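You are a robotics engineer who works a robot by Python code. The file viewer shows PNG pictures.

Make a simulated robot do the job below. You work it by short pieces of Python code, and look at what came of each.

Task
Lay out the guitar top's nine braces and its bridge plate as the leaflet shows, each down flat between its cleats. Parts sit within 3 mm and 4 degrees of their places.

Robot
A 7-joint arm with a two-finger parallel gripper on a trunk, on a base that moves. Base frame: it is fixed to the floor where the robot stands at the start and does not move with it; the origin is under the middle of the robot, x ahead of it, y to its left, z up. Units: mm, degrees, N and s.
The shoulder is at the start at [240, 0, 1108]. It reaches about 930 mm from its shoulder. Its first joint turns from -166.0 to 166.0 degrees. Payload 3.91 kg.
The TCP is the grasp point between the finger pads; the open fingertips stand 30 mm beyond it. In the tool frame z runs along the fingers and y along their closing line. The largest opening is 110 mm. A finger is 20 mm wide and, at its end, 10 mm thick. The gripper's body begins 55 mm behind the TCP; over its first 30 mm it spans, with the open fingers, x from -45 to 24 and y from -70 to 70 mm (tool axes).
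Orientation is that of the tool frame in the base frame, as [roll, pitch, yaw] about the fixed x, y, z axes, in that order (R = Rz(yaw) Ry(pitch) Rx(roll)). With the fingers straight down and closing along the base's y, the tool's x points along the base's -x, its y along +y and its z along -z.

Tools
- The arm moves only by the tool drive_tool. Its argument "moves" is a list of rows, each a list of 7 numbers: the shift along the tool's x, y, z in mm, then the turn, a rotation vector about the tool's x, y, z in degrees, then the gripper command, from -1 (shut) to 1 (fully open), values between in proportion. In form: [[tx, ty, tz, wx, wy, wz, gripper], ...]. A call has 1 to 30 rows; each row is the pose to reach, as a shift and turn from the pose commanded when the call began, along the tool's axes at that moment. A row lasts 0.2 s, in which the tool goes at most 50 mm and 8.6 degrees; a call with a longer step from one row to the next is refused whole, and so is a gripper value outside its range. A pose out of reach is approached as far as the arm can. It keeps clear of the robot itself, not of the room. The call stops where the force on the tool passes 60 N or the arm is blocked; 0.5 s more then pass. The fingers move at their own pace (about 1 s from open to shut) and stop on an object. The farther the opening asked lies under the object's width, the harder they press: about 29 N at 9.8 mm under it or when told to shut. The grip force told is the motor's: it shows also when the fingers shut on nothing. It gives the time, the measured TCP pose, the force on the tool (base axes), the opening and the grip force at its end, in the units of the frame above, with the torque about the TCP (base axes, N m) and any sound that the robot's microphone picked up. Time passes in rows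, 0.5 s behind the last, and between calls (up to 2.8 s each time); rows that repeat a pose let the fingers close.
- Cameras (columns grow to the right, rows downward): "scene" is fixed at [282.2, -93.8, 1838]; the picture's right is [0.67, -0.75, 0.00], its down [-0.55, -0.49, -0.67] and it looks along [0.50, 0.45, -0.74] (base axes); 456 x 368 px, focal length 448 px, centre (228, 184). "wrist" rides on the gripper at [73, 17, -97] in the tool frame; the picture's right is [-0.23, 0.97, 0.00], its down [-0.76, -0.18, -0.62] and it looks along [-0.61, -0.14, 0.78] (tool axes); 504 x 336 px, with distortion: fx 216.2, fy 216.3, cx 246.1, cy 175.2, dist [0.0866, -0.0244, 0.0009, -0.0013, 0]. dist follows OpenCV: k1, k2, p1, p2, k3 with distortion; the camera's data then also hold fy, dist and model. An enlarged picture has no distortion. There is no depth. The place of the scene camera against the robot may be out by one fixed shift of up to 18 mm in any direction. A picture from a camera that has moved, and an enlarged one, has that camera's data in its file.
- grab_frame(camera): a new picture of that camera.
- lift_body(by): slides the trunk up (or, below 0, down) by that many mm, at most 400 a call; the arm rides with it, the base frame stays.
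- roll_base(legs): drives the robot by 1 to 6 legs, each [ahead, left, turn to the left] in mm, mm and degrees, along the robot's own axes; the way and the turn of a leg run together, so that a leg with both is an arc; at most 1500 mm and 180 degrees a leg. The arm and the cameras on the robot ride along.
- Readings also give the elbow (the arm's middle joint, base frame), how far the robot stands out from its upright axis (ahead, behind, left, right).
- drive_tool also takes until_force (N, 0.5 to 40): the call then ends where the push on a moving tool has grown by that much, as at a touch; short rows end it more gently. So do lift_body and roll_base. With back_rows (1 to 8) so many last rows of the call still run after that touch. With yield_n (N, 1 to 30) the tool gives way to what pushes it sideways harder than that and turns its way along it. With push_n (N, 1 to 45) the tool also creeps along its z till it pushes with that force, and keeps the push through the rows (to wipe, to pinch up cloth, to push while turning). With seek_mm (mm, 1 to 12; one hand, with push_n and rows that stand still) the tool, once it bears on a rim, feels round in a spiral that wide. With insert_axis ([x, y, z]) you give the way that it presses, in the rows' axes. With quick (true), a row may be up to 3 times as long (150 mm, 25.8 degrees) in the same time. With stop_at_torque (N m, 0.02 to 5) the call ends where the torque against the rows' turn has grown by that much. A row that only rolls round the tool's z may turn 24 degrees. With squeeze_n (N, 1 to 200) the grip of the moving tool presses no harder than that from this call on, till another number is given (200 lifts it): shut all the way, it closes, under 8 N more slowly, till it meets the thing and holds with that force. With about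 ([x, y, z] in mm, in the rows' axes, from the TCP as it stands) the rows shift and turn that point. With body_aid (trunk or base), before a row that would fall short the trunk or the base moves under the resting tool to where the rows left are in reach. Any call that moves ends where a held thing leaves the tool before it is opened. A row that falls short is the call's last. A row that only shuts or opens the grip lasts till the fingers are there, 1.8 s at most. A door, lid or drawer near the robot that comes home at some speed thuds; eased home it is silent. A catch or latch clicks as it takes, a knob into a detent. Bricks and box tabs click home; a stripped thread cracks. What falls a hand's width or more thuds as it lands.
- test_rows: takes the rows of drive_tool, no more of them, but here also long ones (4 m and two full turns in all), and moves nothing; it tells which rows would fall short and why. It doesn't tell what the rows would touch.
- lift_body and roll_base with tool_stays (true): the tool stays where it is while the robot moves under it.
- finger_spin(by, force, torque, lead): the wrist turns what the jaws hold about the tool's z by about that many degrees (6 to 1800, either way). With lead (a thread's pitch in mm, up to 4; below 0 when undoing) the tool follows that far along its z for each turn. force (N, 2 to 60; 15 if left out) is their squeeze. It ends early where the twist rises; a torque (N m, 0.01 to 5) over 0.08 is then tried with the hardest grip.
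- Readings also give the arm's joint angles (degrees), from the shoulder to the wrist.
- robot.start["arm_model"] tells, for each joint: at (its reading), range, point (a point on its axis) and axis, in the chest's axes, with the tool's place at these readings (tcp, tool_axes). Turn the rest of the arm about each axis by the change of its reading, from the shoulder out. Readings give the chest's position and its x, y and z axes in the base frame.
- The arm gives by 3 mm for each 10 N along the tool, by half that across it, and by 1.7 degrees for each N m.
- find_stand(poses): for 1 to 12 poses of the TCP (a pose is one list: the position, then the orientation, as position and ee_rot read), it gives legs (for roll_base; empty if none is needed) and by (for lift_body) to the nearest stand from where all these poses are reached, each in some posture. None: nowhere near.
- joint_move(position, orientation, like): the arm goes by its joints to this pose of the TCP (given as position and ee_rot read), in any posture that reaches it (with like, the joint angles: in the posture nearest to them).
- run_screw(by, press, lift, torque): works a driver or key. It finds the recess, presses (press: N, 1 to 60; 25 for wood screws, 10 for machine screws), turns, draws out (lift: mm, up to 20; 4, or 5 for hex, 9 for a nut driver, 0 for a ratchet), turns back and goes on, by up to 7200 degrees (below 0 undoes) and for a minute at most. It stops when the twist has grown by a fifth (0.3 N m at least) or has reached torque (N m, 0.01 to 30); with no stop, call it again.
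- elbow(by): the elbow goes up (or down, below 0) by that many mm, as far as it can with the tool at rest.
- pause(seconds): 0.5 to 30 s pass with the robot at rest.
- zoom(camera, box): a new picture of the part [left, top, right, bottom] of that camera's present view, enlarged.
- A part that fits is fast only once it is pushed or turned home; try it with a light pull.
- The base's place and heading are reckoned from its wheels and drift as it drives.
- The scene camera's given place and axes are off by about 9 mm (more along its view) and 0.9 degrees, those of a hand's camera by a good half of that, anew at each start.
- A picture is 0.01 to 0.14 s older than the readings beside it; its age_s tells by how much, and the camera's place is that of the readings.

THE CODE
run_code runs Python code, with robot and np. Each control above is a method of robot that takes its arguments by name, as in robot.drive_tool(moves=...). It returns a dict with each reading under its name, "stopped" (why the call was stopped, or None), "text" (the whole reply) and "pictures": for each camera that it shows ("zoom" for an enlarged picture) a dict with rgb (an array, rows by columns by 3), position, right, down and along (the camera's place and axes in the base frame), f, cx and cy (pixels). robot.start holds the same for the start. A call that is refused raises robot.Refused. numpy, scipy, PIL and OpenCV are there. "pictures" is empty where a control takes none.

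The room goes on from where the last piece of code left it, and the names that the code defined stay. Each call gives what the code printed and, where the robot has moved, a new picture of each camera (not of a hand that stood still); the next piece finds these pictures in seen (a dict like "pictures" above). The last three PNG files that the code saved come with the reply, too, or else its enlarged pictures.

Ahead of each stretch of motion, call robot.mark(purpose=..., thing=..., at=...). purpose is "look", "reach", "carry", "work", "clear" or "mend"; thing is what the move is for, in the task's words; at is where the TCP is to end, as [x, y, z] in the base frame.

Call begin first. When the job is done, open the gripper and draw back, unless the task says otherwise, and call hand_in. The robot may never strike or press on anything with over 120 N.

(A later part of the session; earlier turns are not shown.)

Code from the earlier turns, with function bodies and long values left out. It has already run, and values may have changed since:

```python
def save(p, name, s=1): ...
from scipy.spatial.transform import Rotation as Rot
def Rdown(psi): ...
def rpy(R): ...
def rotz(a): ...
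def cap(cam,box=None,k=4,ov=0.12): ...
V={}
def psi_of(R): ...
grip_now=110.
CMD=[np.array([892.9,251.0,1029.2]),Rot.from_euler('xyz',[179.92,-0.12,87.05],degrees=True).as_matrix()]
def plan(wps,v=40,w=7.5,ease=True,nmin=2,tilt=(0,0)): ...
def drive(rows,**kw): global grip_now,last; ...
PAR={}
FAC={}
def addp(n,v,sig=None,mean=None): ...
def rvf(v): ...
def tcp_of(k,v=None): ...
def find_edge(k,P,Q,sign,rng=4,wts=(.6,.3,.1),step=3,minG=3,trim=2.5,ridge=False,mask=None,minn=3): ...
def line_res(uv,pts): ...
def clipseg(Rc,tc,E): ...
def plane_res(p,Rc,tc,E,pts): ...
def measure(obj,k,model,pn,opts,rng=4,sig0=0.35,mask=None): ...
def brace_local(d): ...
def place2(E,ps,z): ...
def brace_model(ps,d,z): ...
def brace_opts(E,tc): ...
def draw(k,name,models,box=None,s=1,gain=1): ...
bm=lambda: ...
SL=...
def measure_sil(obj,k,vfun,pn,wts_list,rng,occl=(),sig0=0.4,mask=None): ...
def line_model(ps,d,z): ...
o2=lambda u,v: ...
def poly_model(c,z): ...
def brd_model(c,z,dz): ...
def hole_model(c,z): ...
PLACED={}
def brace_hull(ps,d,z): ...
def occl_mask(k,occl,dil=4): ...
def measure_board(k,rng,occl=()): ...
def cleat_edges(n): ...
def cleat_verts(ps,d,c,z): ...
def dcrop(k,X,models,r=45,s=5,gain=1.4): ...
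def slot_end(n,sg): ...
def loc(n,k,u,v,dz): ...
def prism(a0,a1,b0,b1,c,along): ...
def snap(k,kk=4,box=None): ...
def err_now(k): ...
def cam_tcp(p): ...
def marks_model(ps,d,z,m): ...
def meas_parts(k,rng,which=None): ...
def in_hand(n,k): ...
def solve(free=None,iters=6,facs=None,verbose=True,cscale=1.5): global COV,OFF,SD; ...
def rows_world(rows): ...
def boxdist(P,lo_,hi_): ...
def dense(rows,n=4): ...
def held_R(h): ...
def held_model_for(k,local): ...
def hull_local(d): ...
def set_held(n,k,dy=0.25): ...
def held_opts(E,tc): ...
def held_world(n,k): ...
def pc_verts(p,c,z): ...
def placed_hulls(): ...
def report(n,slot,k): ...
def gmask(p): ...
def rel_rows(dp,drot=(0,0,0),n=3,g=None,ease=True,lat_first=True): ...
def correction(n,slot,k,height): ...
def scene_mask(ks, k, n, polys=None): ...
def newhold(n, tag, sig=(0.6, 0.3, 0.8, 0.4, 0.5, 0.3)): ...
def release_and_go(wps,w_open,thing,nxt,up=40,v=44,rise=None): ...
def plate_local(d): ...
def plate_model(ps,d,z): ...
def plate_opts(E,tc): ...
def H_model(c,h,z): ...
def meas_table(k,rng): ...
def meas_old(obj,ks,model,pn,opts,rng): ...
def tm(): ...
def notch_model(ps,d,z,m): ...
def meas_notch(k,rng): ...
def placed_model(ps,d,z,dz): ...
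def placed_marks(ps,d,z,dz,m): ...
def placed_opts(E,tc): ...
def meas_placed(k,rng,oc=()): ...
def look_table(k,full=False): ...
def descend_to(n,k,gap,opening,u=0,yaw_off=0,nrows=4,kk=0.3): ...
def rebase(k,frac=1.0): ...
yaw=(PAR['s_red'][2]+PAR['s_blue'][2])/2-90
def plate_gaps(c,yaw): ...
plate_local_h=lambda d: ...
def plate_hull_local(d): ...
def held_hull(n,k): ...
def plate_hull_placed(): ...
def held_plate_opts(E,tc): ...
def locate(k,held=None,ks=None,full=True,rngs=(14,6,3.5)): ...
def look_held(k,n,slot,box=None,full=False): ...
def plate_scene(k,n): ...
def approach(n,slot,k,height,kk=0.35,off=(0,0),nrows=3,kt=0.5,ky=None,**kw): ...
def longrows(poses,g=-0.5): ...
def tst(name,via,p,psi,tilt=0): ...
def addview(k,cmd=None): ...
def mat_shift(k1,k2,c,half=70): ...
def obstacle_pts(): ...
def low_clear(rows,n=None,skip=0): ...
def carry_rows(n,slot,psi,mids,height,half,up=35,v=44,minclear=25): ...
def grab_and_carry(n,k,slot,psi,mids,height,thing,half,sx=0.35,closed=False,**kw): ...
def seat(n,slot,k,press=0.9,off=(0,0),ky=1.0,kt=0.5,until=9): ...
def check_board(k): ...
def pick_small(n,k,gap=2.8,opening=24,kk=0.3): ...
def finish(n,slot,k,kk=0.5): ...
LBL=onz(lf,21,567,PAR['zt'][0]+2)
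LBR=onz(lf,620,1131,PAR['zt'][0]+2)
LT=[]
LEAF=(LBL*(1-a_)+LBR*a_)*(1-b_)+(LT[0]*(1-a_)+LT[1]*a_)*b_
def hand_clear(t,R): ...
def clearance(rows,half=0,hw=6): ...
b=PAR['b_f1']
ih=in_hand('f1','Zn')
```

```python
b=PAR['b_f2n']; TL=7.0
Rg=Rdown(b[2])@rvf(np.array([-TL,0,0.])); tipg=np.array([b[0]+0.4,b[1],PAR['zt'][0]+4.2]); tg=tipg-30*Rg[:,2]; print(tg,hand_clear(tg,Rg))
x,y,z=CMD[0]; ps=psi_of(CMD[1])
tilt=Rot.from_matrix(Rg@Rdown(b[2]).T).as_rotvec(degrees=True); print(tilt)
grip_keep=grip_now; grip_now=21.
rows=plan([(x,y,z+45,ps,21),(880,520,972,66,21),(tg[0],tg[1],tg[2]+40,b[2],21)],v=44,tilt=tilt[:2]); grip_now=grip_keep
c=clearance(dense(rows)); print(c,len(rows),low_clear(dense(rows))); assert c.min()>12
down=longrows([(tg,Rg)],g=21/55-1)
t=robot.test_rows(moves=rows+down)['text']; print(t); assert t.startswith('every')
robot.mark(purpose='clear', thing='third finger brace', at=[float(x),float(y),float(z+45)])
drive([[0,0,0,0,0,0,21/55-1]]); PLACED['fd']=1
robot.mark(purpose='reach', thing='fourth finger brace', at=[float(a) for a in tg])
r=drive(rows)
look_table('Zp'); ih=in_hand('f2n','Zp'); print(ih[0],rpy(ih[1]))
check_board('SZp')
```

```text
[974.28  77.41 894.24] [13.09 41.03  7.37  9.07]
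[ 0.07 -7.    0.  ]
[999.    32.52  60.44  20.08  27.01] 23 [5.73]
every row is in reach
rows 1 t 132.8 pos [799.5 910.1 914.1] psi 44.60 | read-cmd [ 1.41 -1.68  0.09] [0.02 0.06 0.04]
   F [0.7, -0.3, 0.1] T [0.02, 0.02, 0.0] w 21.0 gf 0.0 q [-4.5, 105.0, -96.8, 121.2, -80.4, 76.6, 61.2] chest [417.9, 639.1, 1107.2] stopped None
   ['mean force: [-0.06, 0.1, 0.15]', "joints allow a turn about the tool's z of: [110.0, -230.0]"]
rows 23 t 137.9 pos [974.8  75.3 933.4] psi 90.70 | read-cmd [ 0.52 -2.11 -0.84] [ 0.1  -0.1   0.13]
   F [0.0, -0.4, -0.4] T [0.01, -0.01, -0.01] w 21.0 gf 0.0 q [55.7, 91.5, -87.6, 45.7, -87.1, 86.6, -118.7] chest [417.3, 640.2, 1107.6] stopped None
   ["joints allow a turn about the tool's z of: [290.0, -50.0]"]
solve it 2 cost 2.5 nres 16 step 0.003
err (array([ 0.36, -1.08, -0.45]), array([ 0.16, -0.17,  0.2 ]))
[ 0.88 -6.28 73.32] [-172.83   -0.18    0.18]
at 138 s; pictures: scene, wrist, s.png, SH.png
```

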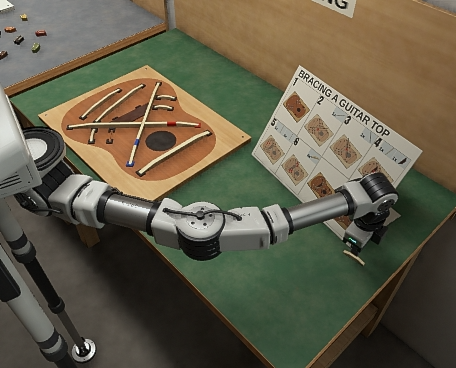

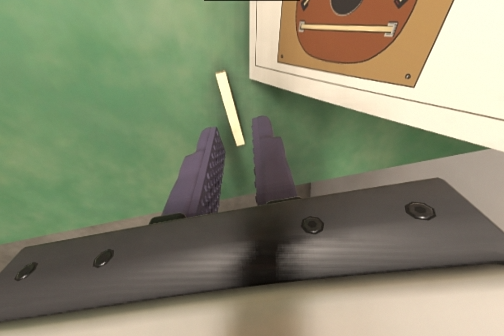

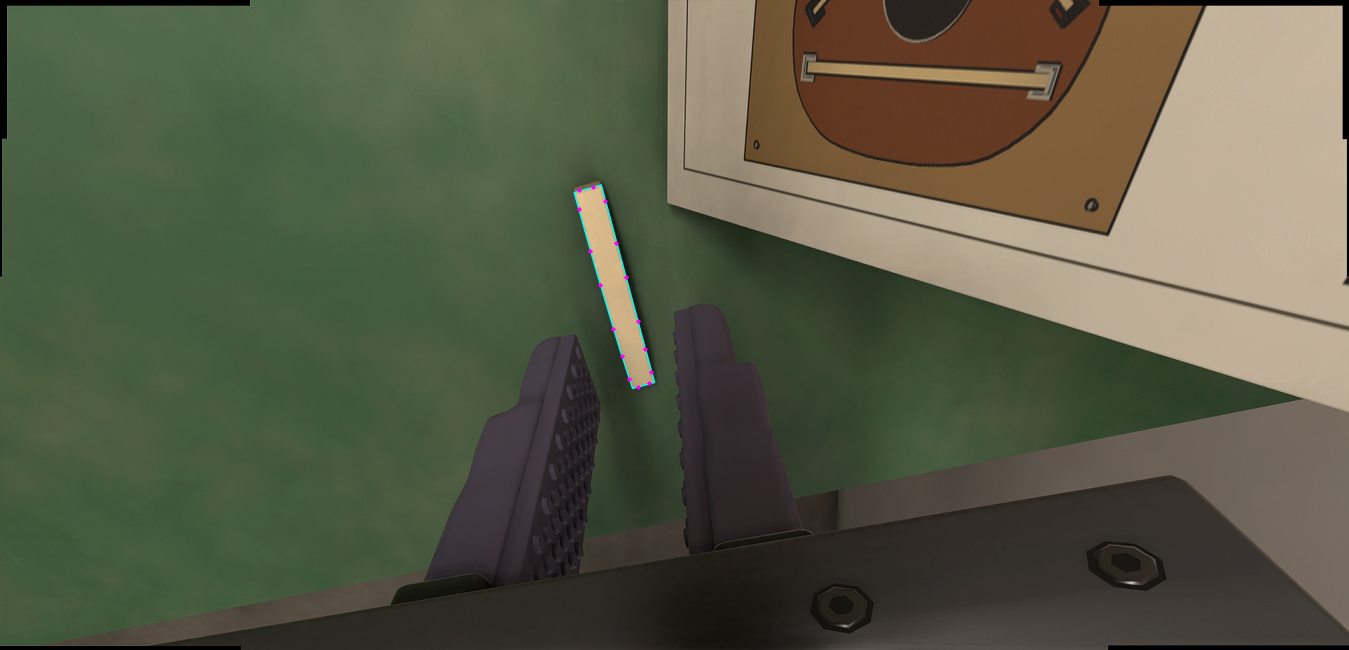

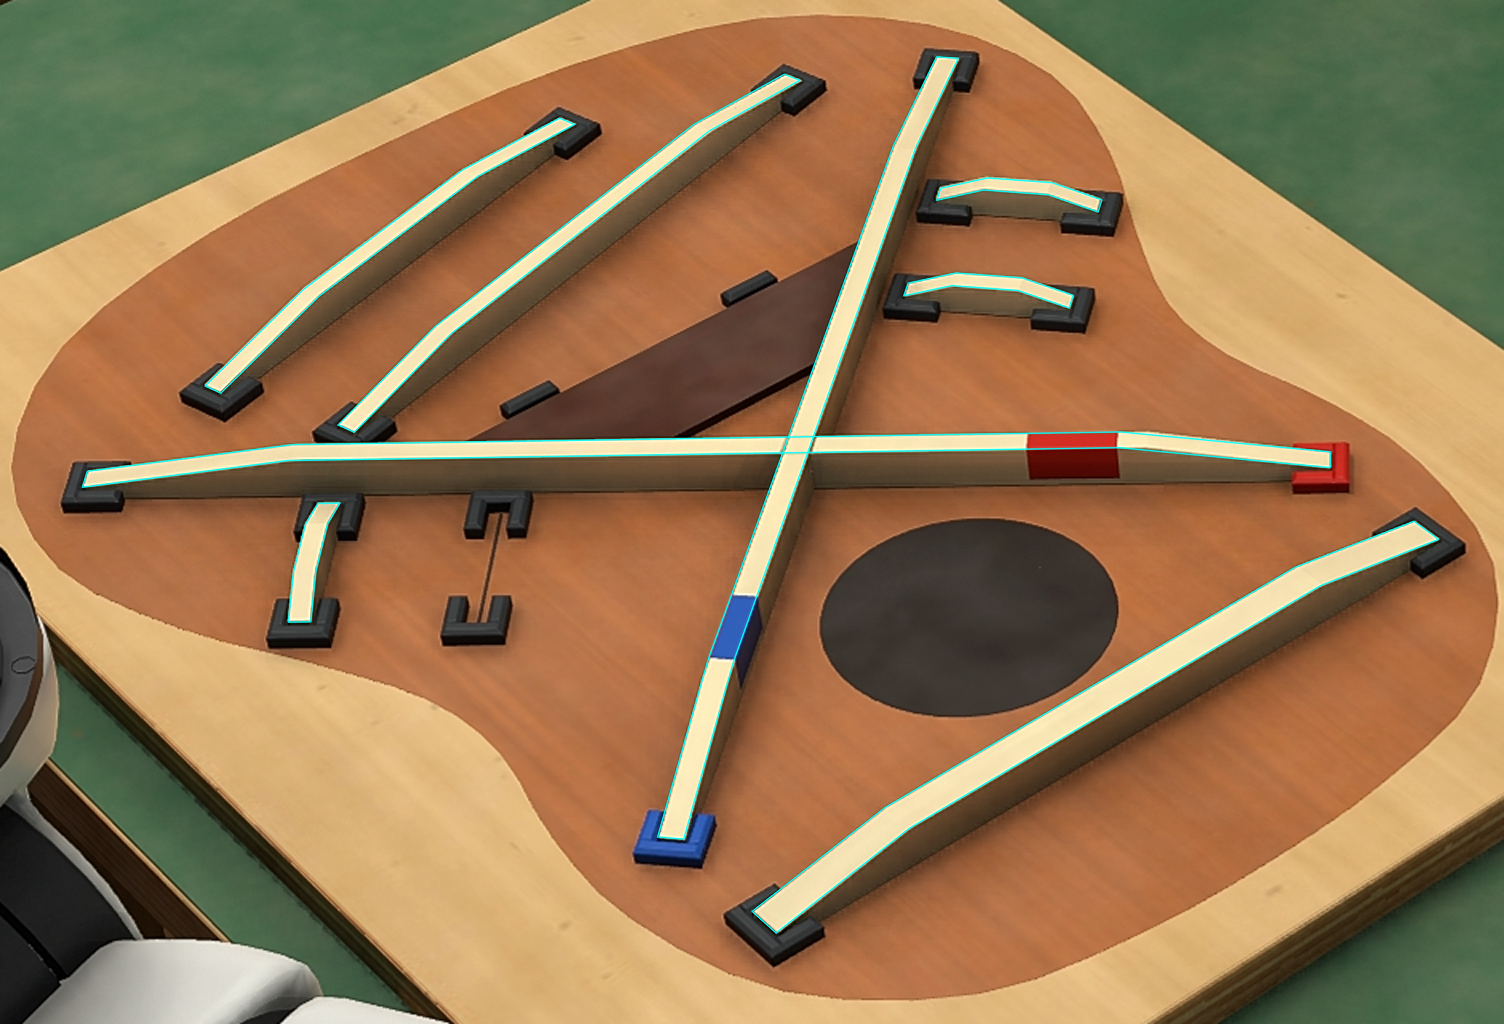

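```python
t,R=tcp_of('Zp'); e,er=err_now('Zp'); dp=tg-t; dp[:2]+=0.7*e[:2]; rot=Rot.from_matrix(Rg@R.T).as_rotvec(degrees=True)*0.4; print(dp,rot)
rows=rel_rows(dp,rot,4,g=21/55-1); rows.append(rows[-1][:6]+[-1.0])
r=drive(rows); assert abs(r['width']-6.2)<1.6
addp('h_f2n',[0,0,33.9,0,0,0],[1.5,0.25,1.0,0.5,0.6,0.3])
r=grab_and_carry('f2n',None,'fc',44.6,[(930,240,965,80),(865,650,968,56)],14,'fourth finger brace',30,closed=True,minclear=5)
look_held('Zq','f2n','fc');
```

```text
[ -0.11   0.33 -39.55] [-0.06  0.07 -0.08]
rows 5 t 139.6 pos [975.8  77.3 895.2] psi 90.70 | read-cmd [ 1.62 -0.44  0.51] [ 0.06 -0.17  0.21]
   F [0.2, 0.6, 0.4] T [-0.01, -0.02, -0.01] w 5.9 gf 29.1 q [56.1, 88.6, -89.0, 46.6, -88.4, 83.5, -118.3] chest [417.4, 640.2, 1107.6] stopped None
   ["joints allow a turn about the tool's z of: [290.0, -50.0]"]
clear [14.99 13.29 41.23  7.24  9.14] [14.4   8.34] 22
rows 22 t 144.5 pos [835.2 872.6 928.4] psi 44.90 | read-cmd [-1.42  0.61  0.63] [ 0.28 -0.    0.26]
   F [-0.4, 0.1, -0.6] T [0.03, 0.01, -0.01] w 5.9 gf 28.8 q [3.3, 103.7, -94.2, 120.9, -80.2, 79.4, 53.3] chest [418.0, 641.3, 1110.0] stopped None
   ["joints allow a turn about the tool's z of: [120.0, -220.0]"]
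solve it 4 cost 736.8 nres 526 step 0.009
err (array([-0.88,  0.97,  0.11]), array([0.08, 0.12, 0.24])) h [ 0.12 -0.06 35.13  0.2  -0.12  0.11]
centre (along, across, up) [ 0.16  1.45 12.87] rpy [ 0.34 -0.09  0.35] ends [ 0.16  1.63 12.92] [ 0.16  1.28 12.83]
at 144 s; pictures: scene, wrist, dE.png, dS.png
```

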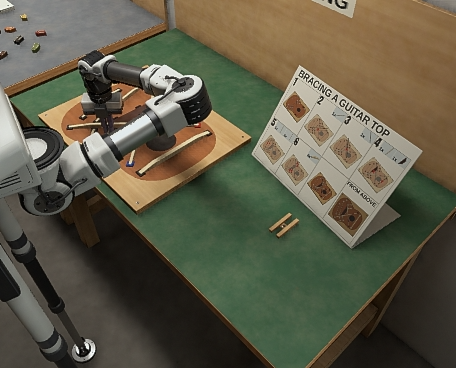

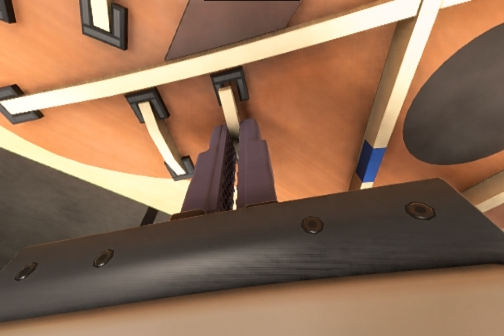

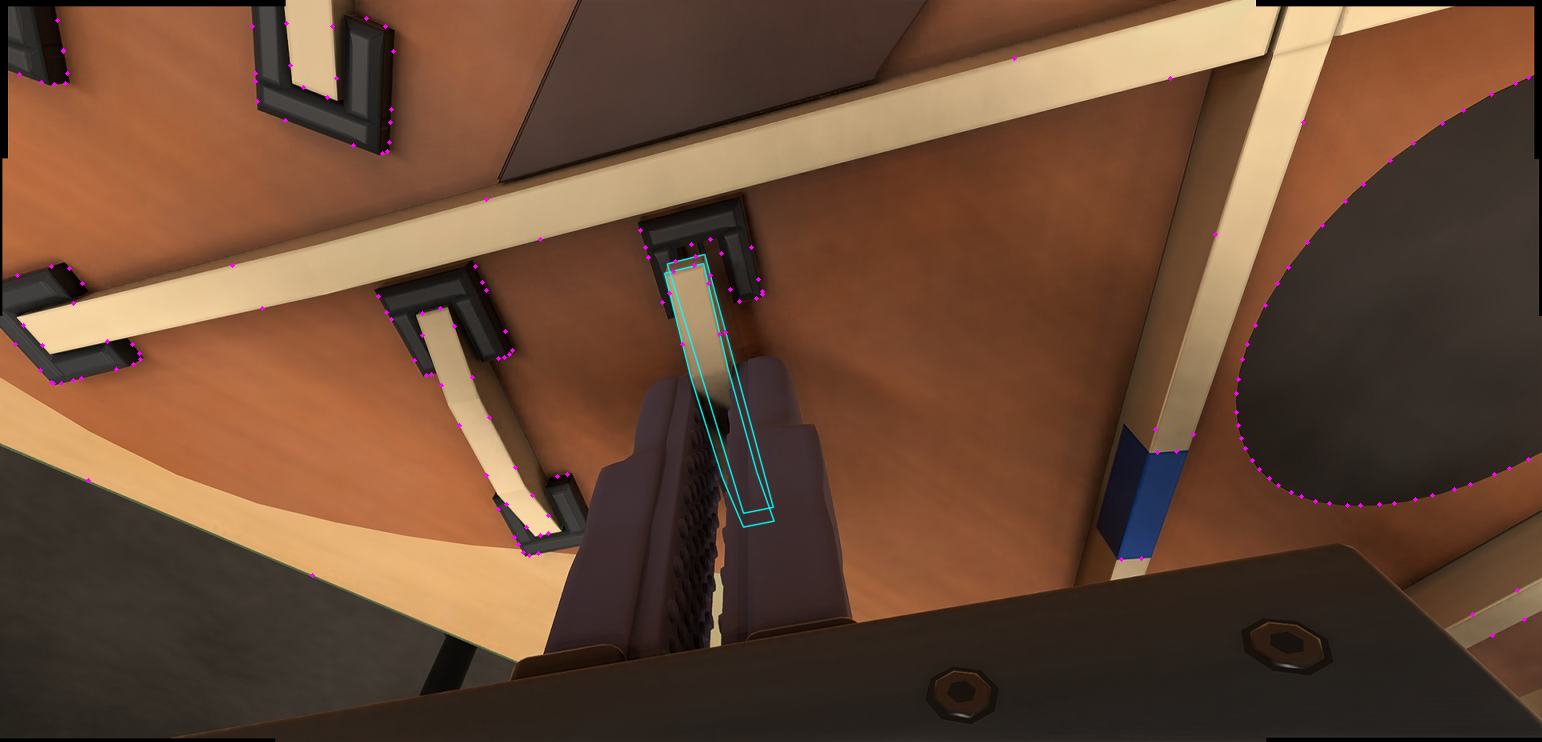

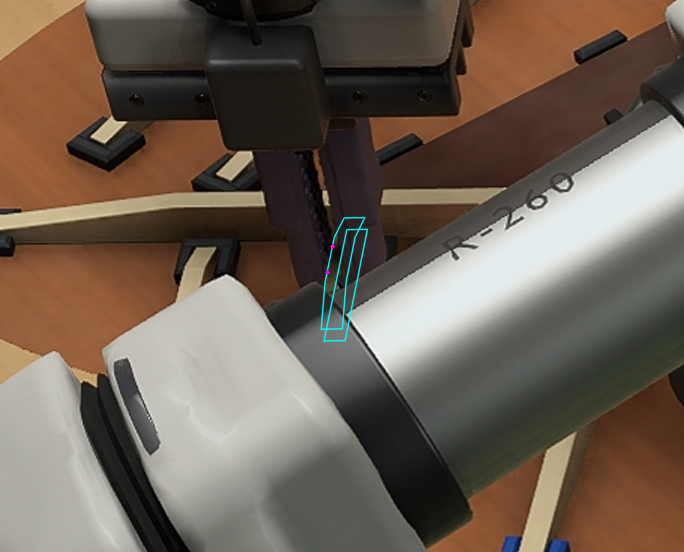

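```python
finish('f2n','fc','Zq',kk=0.4)
```

```text
centre (along, across, up) [ 0.16  1.45 12.87] rpy [ 0.34 -0.09  0.35] ends [ 0.16  1.63 12.92] [ 0.16  1.28 12.83]
step [ 0.27 -0.38 -5.07] [-0.15 -0.09 -0.2 ]
rows 2 t 145.1 pos [837.2 870.5 922.5] psi 44.50 | read-cmd [ 0.3  -1.11 -0.2 ] [ 0.01 -0.2   0.06]
   F [-0.1, -0.2, 0.5] T [0.01, -0.02, 0.01] w 5.9 gf 29.2 q [3.2, 103.6, -95.0, 120.9, -81.0, 79.1, 53.8] chest [418.0, 641.2, 1110.0] stopped None
   ["joints allow a turn about the tool's z of: [120.0, -220.0]"]
solve it 4 cost 805.8 nres 580 step 0.008
err (array([-0.01,  0.28,  0.24]), array([-0.08, -0.18,  0.03])) h [ 0.08 -0.1  35.3   0.27 -0.2   0.09]
centre (along, across, up) [ 0.21 -0.36  7.76] rpy [-0.07 -0.23 -0.08] ends [ 0.21 -0.4   7.88] [ 0.21 -0.32  7.65]
centre (along, across, up) [ 0.21 -0.36  7.76] rpy [-0.07 -0.23 -0.08] ends [ 0.21 -0.4   7.88] [ 0.21 -0.32  7.65]
step [-0.07  0.22 -8.76] [-0.05  0.11  0.06]
rows 6 t 146.5 pos [838.  870.5 915. ] psi 44.60 | read-cmd [ 1.18 -1.34  1.07] [ 0.13 -0.23  0.1 ]
   F [-0.1, -0.4, 4.3] T [-0.07, 0.06, -0.03] w 5.9 gf 29.2 q [3.0, 103.0, -95.9, 120.9, -81.8, 78.5, 53.9] chest [417.8, 641.1, 1110.1] stopped None
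   ["joints allow a turn about the tool's z of: [120.0, -220.0]"]
solve it 4 cost 861.2 nres 586 step 0.007
err (array([ 0.17, -0.03,  1.28]), array([ 0.08, -0.14,  0.07])) h [ 0.04 -0.12 35.42  0.25 -0.15  0.1 ]
centre (along, across, up) [ 0.17 -0.38 -0.07] rpy [ 0.08 -0.15  0.03] ends [ 0.17 -0.36  0.  ] [ 0.17 -0.4  -0.15]
at 147 s; pictures: scene, wrist, dE.png, dS.png
```

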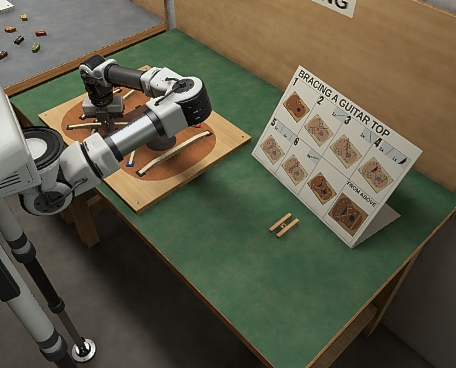

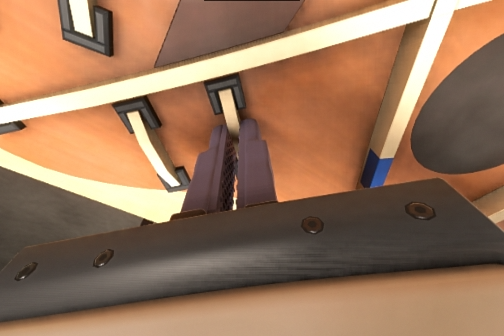

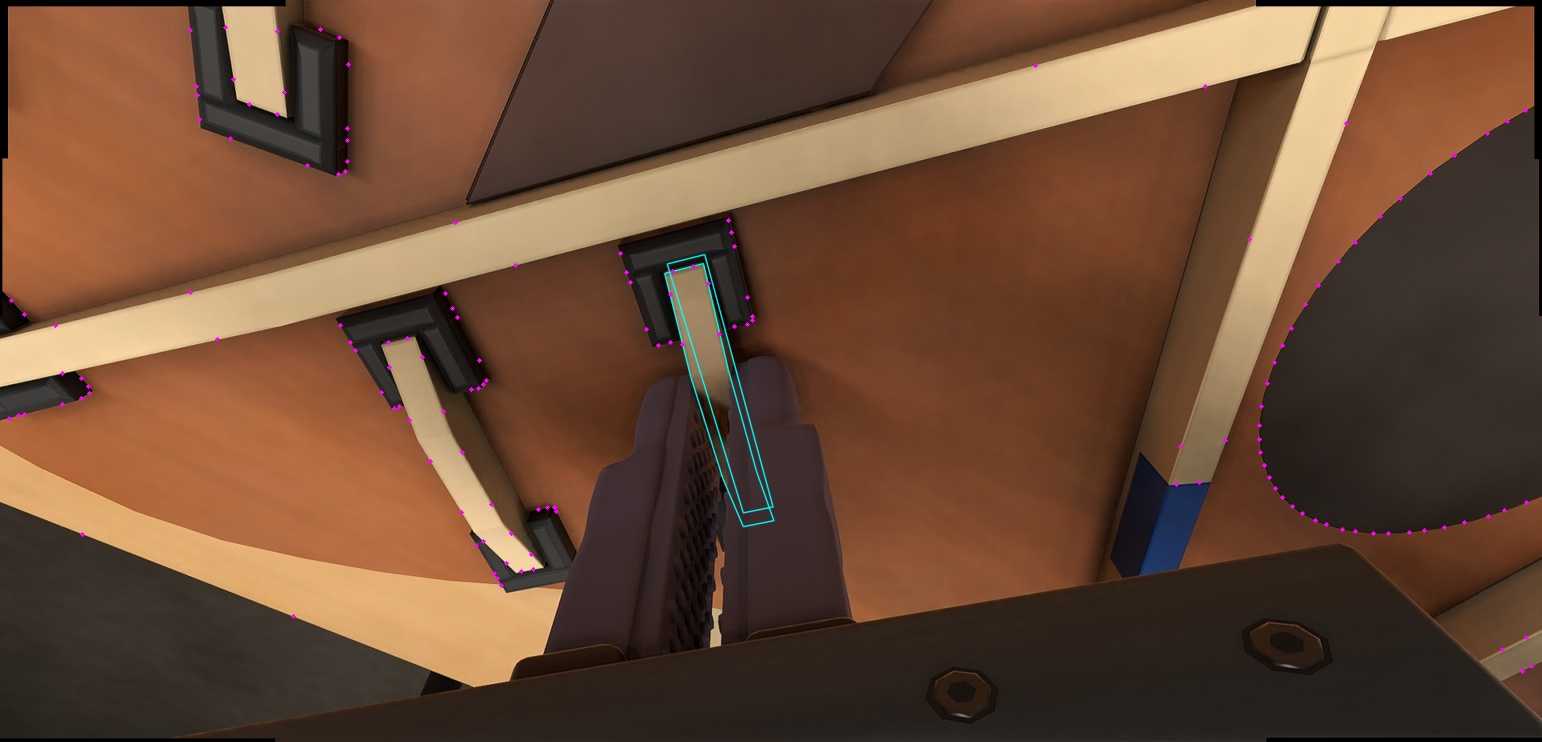

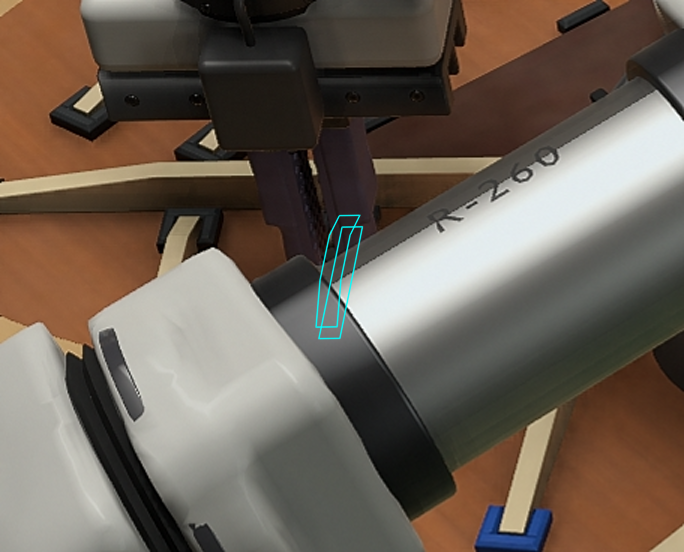

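```python
x,y,z=CMD[0]; ps=psi_of(CMD[1])
robot.mark(purpose='clear', thing='fourth finger brace', at=[800.,350.,1010.])
drive([[0,0,0,0,0,0,22/55-1]]); PLACED['fc']=1
rows=plan([(x,y,z+45,ps,22),(850,600,1005,ps,80),(800,350,1010,ps,110)],v=44)
c=clearance(dense(rows)); t=robot.test_rows(moves=rows)['text']; print(c,t); assert t.startswith('every') and c.min()>30
r=drive(rows)
V['END']=cap('scene',box=[45,55,240,205],k=6); scene_mask('END',None,None)
for n in SL:
    addp('e_'+n,PAR['s_'+n],[3,3,3])
    for rng in (4,2.5):
        measure('e_'+n,'END',placed_model,['e_'+n,'d_'+SL[n][0],'zb','dzp'],placed_opts,rng=rng); solve(free=['e_'+n],verbose=False)
    d=PAR['e_'+n]-PAR['s_'+n]; res_=FAC[('e_'+n,'END')][0](*[PAR[q] for q in FAC[('e_'+n,'END')][1]])
    print(n,'along, across',rotz(-PAR['s_'+n][2])[:2,:2]@d[:2],'turn %.2f'%d[2],'edges',len(res_)//2,'rms %.2f'%res_.std())
save(np.clip(V['END']['rgb']*1.15,0,255),'end.png',1.4)
V['END2']=cap('scene',box=[245,55,425,255],k=3); im=draw('END2',None,[np.array([[LBL,LBR],[LBR,LT[1]],[LT[1],LT[0]],[LT[0],LBL]])]+[H_model(PAR['Hx'],PAR['Hz'],PAR['zt'])],s=1.4); save(im,'end2.png')
```

```text
rows 1 t 147.7 pos [838.  870.4 915. ] psi 44.60 | read-cmd [ 1.18 -1.44  1.07] [ 0.06 -0.16  0.1 ]
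   F [1.1, -0.5, 0.0] T [0.0, 0.01, 0.0] w 22.0 gf 0.0 q [3.1, 103.0, -95.9, 120.9, -81.8, 78.5, 53.9] chest [418.1, 641.2, 1109.9] stopped None
   ['mean force: [0.06, 0.42, 0.35]', "joints allow a turn about the tool's z of: [120.0, -220.0]"]
[999.   246.97 235.46 243.81 249.62] every row is in reach
rows 16 t 151.4 pos [ 800.1  348.2 1009.4] psi 44.80 | read-cmd [ 0.1 -1.8 -0.6] [-0.14  0.14  0.3 ]
   F [0.0, -0.2, -0.1] T [-0.02, 0.0, -0.02] w 109.0 gf 0.2 q [86.9, 97.5, -77.0, 123.7, -76.5, 96.7, -24.4] chest [418.2, 640.0, 1109.5] stopped None
   ["joints allow a turn about the tool's z of: [130.0, -150.0]"]
red along, across [-0.23 -0.07] turn 0.04 edges 8 rms 0.99
blue along, across [-0.12 -0.32] turn -0.01 edges 8 rms 0.47
cross along, across [ 0.33 -0.3 ] turn 0.02 edges 7 rms 0.17
tl along, across [ 0.31 -0.39] turn -0.20 edges 8 rms 0.08
ts along, across [0.35 0.26] turn -0.20 edges 8 rms 0.07
fa along, across [ 0.49 -0.49] turn 0.11 edges 8 rms 0.08
fb along, across [-0.3   0.14] turn 0.11 edges 8 rms 0.13
fc along, across [ 0.38 -0.27] turn -0.11 edges 8 rms 0.13
fd along, across [0.42 0.17] turn -0.12 edges 8 rms 0.13
at 151 s; pictures: scene, wrist, end.png, end2.png
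```

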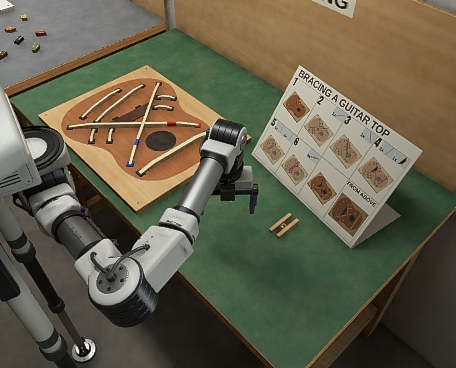

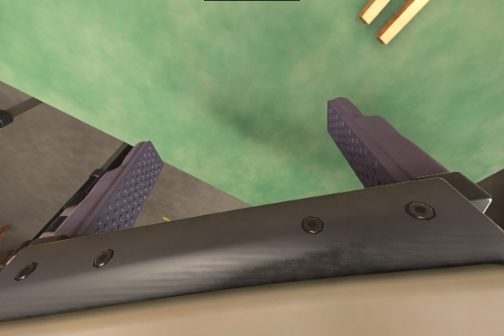

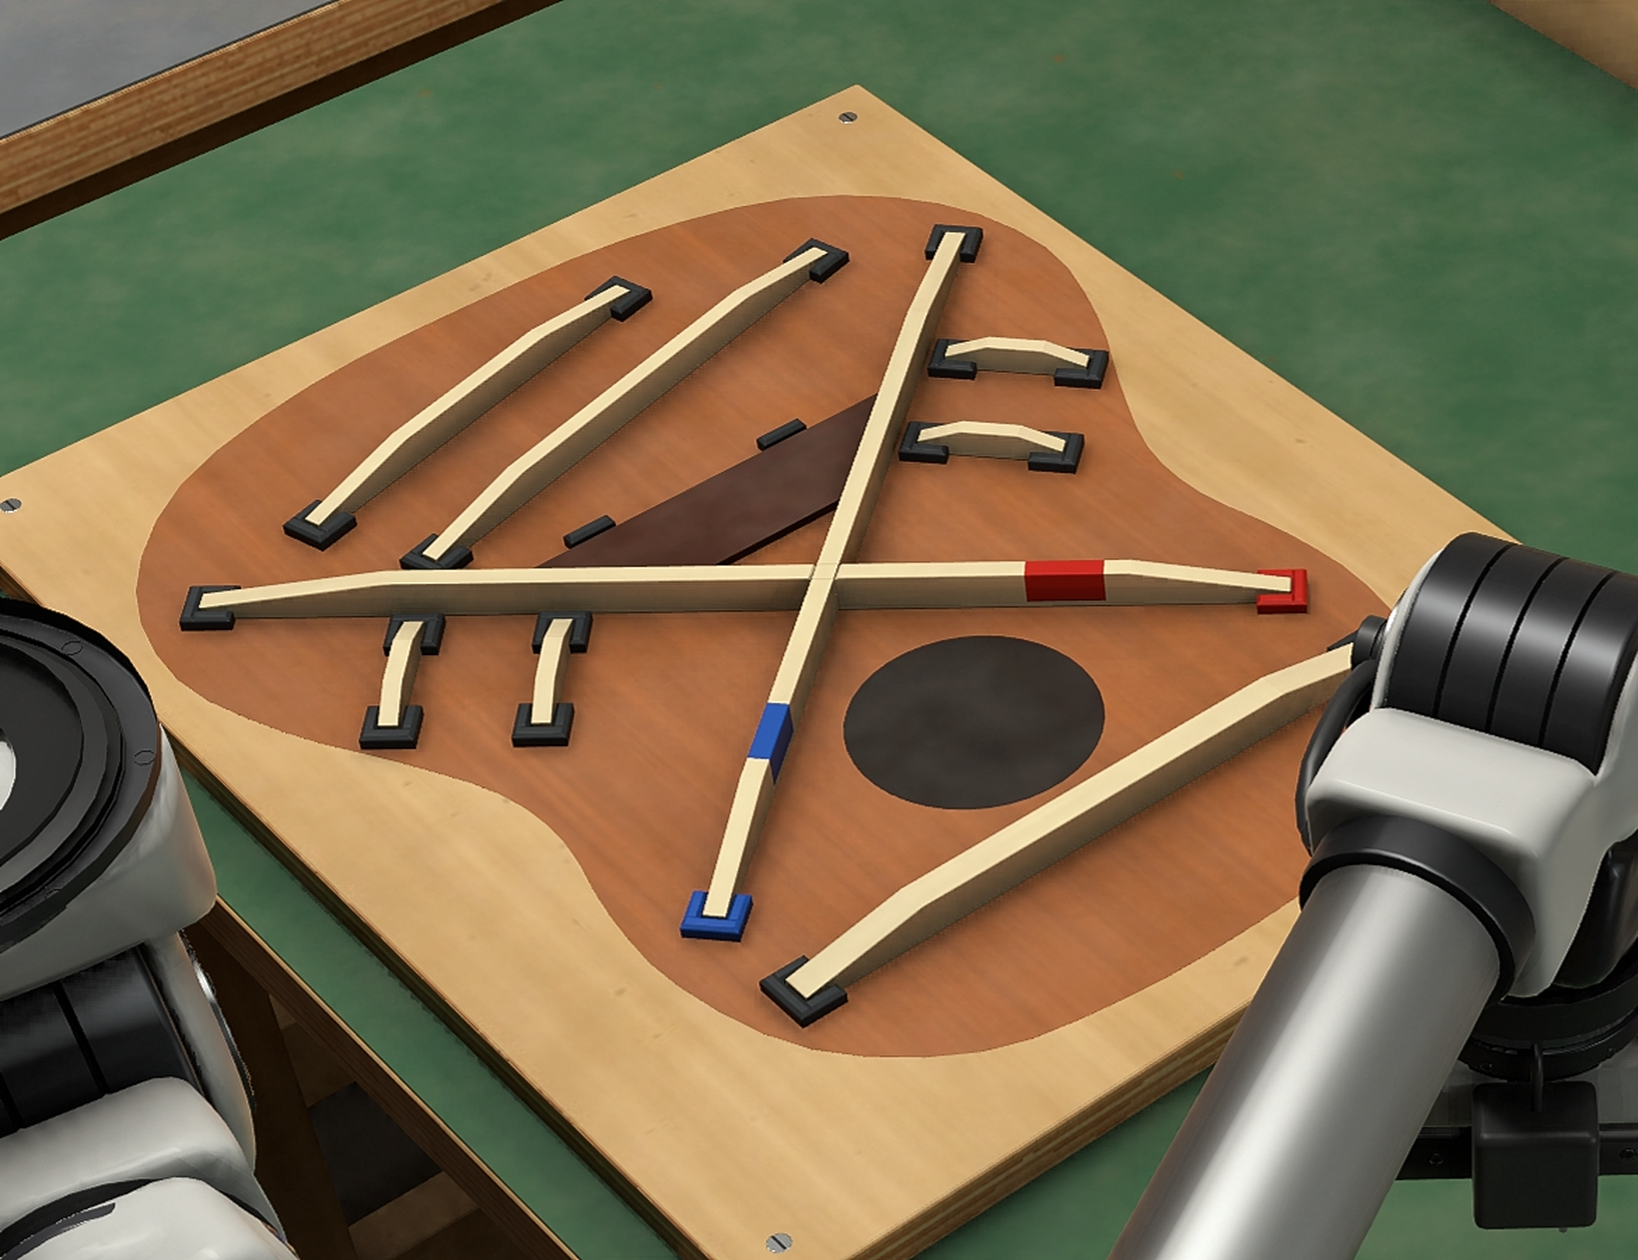

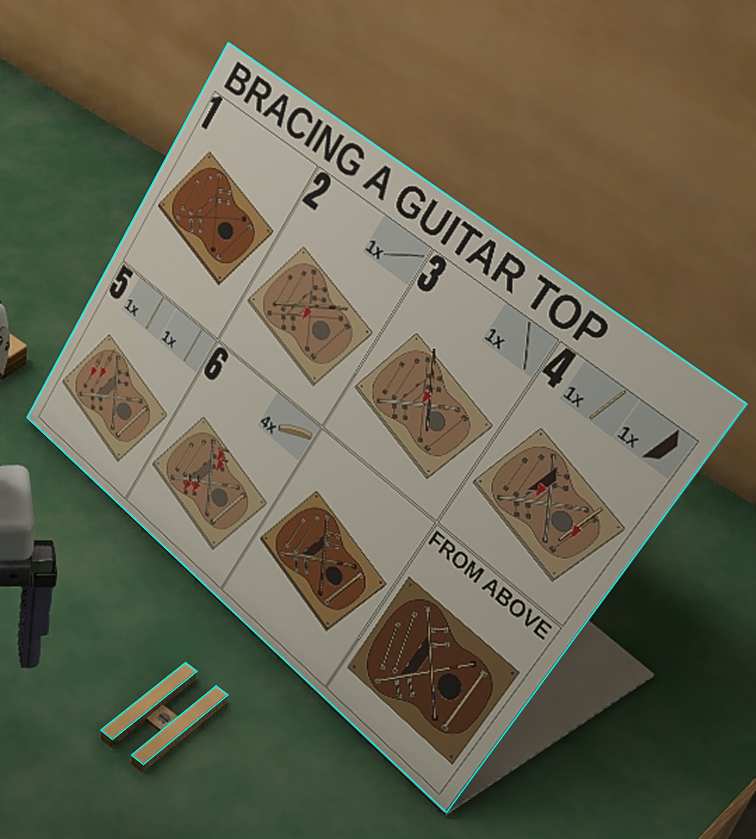

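```python
addp('e_plate',[*PAR['s_plate'],PAR['zb'][0]+0.4,0,0],[3,3,3,2,2,2])
def pm(e,d): return plate_local(d)[:4]@(rotz(e[2])@rvf(np.array([e[4],e[5],0]))).T+[e[0],e[1],e[3]]
def popts(E,tc):
    o=[]
    for e in E:
        d=e[1]-e[0]; out=np.array([-d[1],d[0],0]); out/=np.linalg.norm(out); v=tc-e.mean(0); fac=(v@out)/v[2]
        o.append(dict(sign=-1,wts=(1,0,0),trim=8) if fac<0.02 else dict(sign=1,wts=(1,0,0),trim=8,minG=1.5) if fac>0.2 else None)
    return o
oc=[brace_hull(PAR['s_'+n],PAR['d_'+SL[n][0]],PAR['zb'][0]) for n in ('red','blue')]+list(pc_verts(PAR['pc'],PAR['cl'],PAR['zb']))
for rng in (7,4,3):
    for k in ('END','Zb','Zc','Zg','Zm','Zq'): measure('e_plate',k,pm,['e_plate','d_P'],popts,rng=rng if k!='END' else min(rng,3),mask=occl_mask(k,oc,2))
    solve(free=['e_plate'],iters=8)
e=PAR['e_plate']; c=PAR['plo'].reshape(4,2).mean(0)
print('off the outline',e[:2]-c,'turn',e[2]-yaw,'height',e[3]-PAR['zb'][0],'tilt',e[4:],SD['e_plate'])
```

```text
solve it 5 cost 25.6 nres 22 step 0.004
solve it 3 cost 24.8 nres 22 step 0.003
solve it 3 cost 24.9 nres 22 step 0.003
off the outline [-0.2 -0.5] turn -0.14497388520116505 height 0.2281974154444697 tilt [0.11 0.51] [2.99 0.24 0.03 0.08 0.09 0.09]
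at 151 s; pictures: none, as the robot has not moved
```

Request:
hand_in()

```text
Handed in.
```

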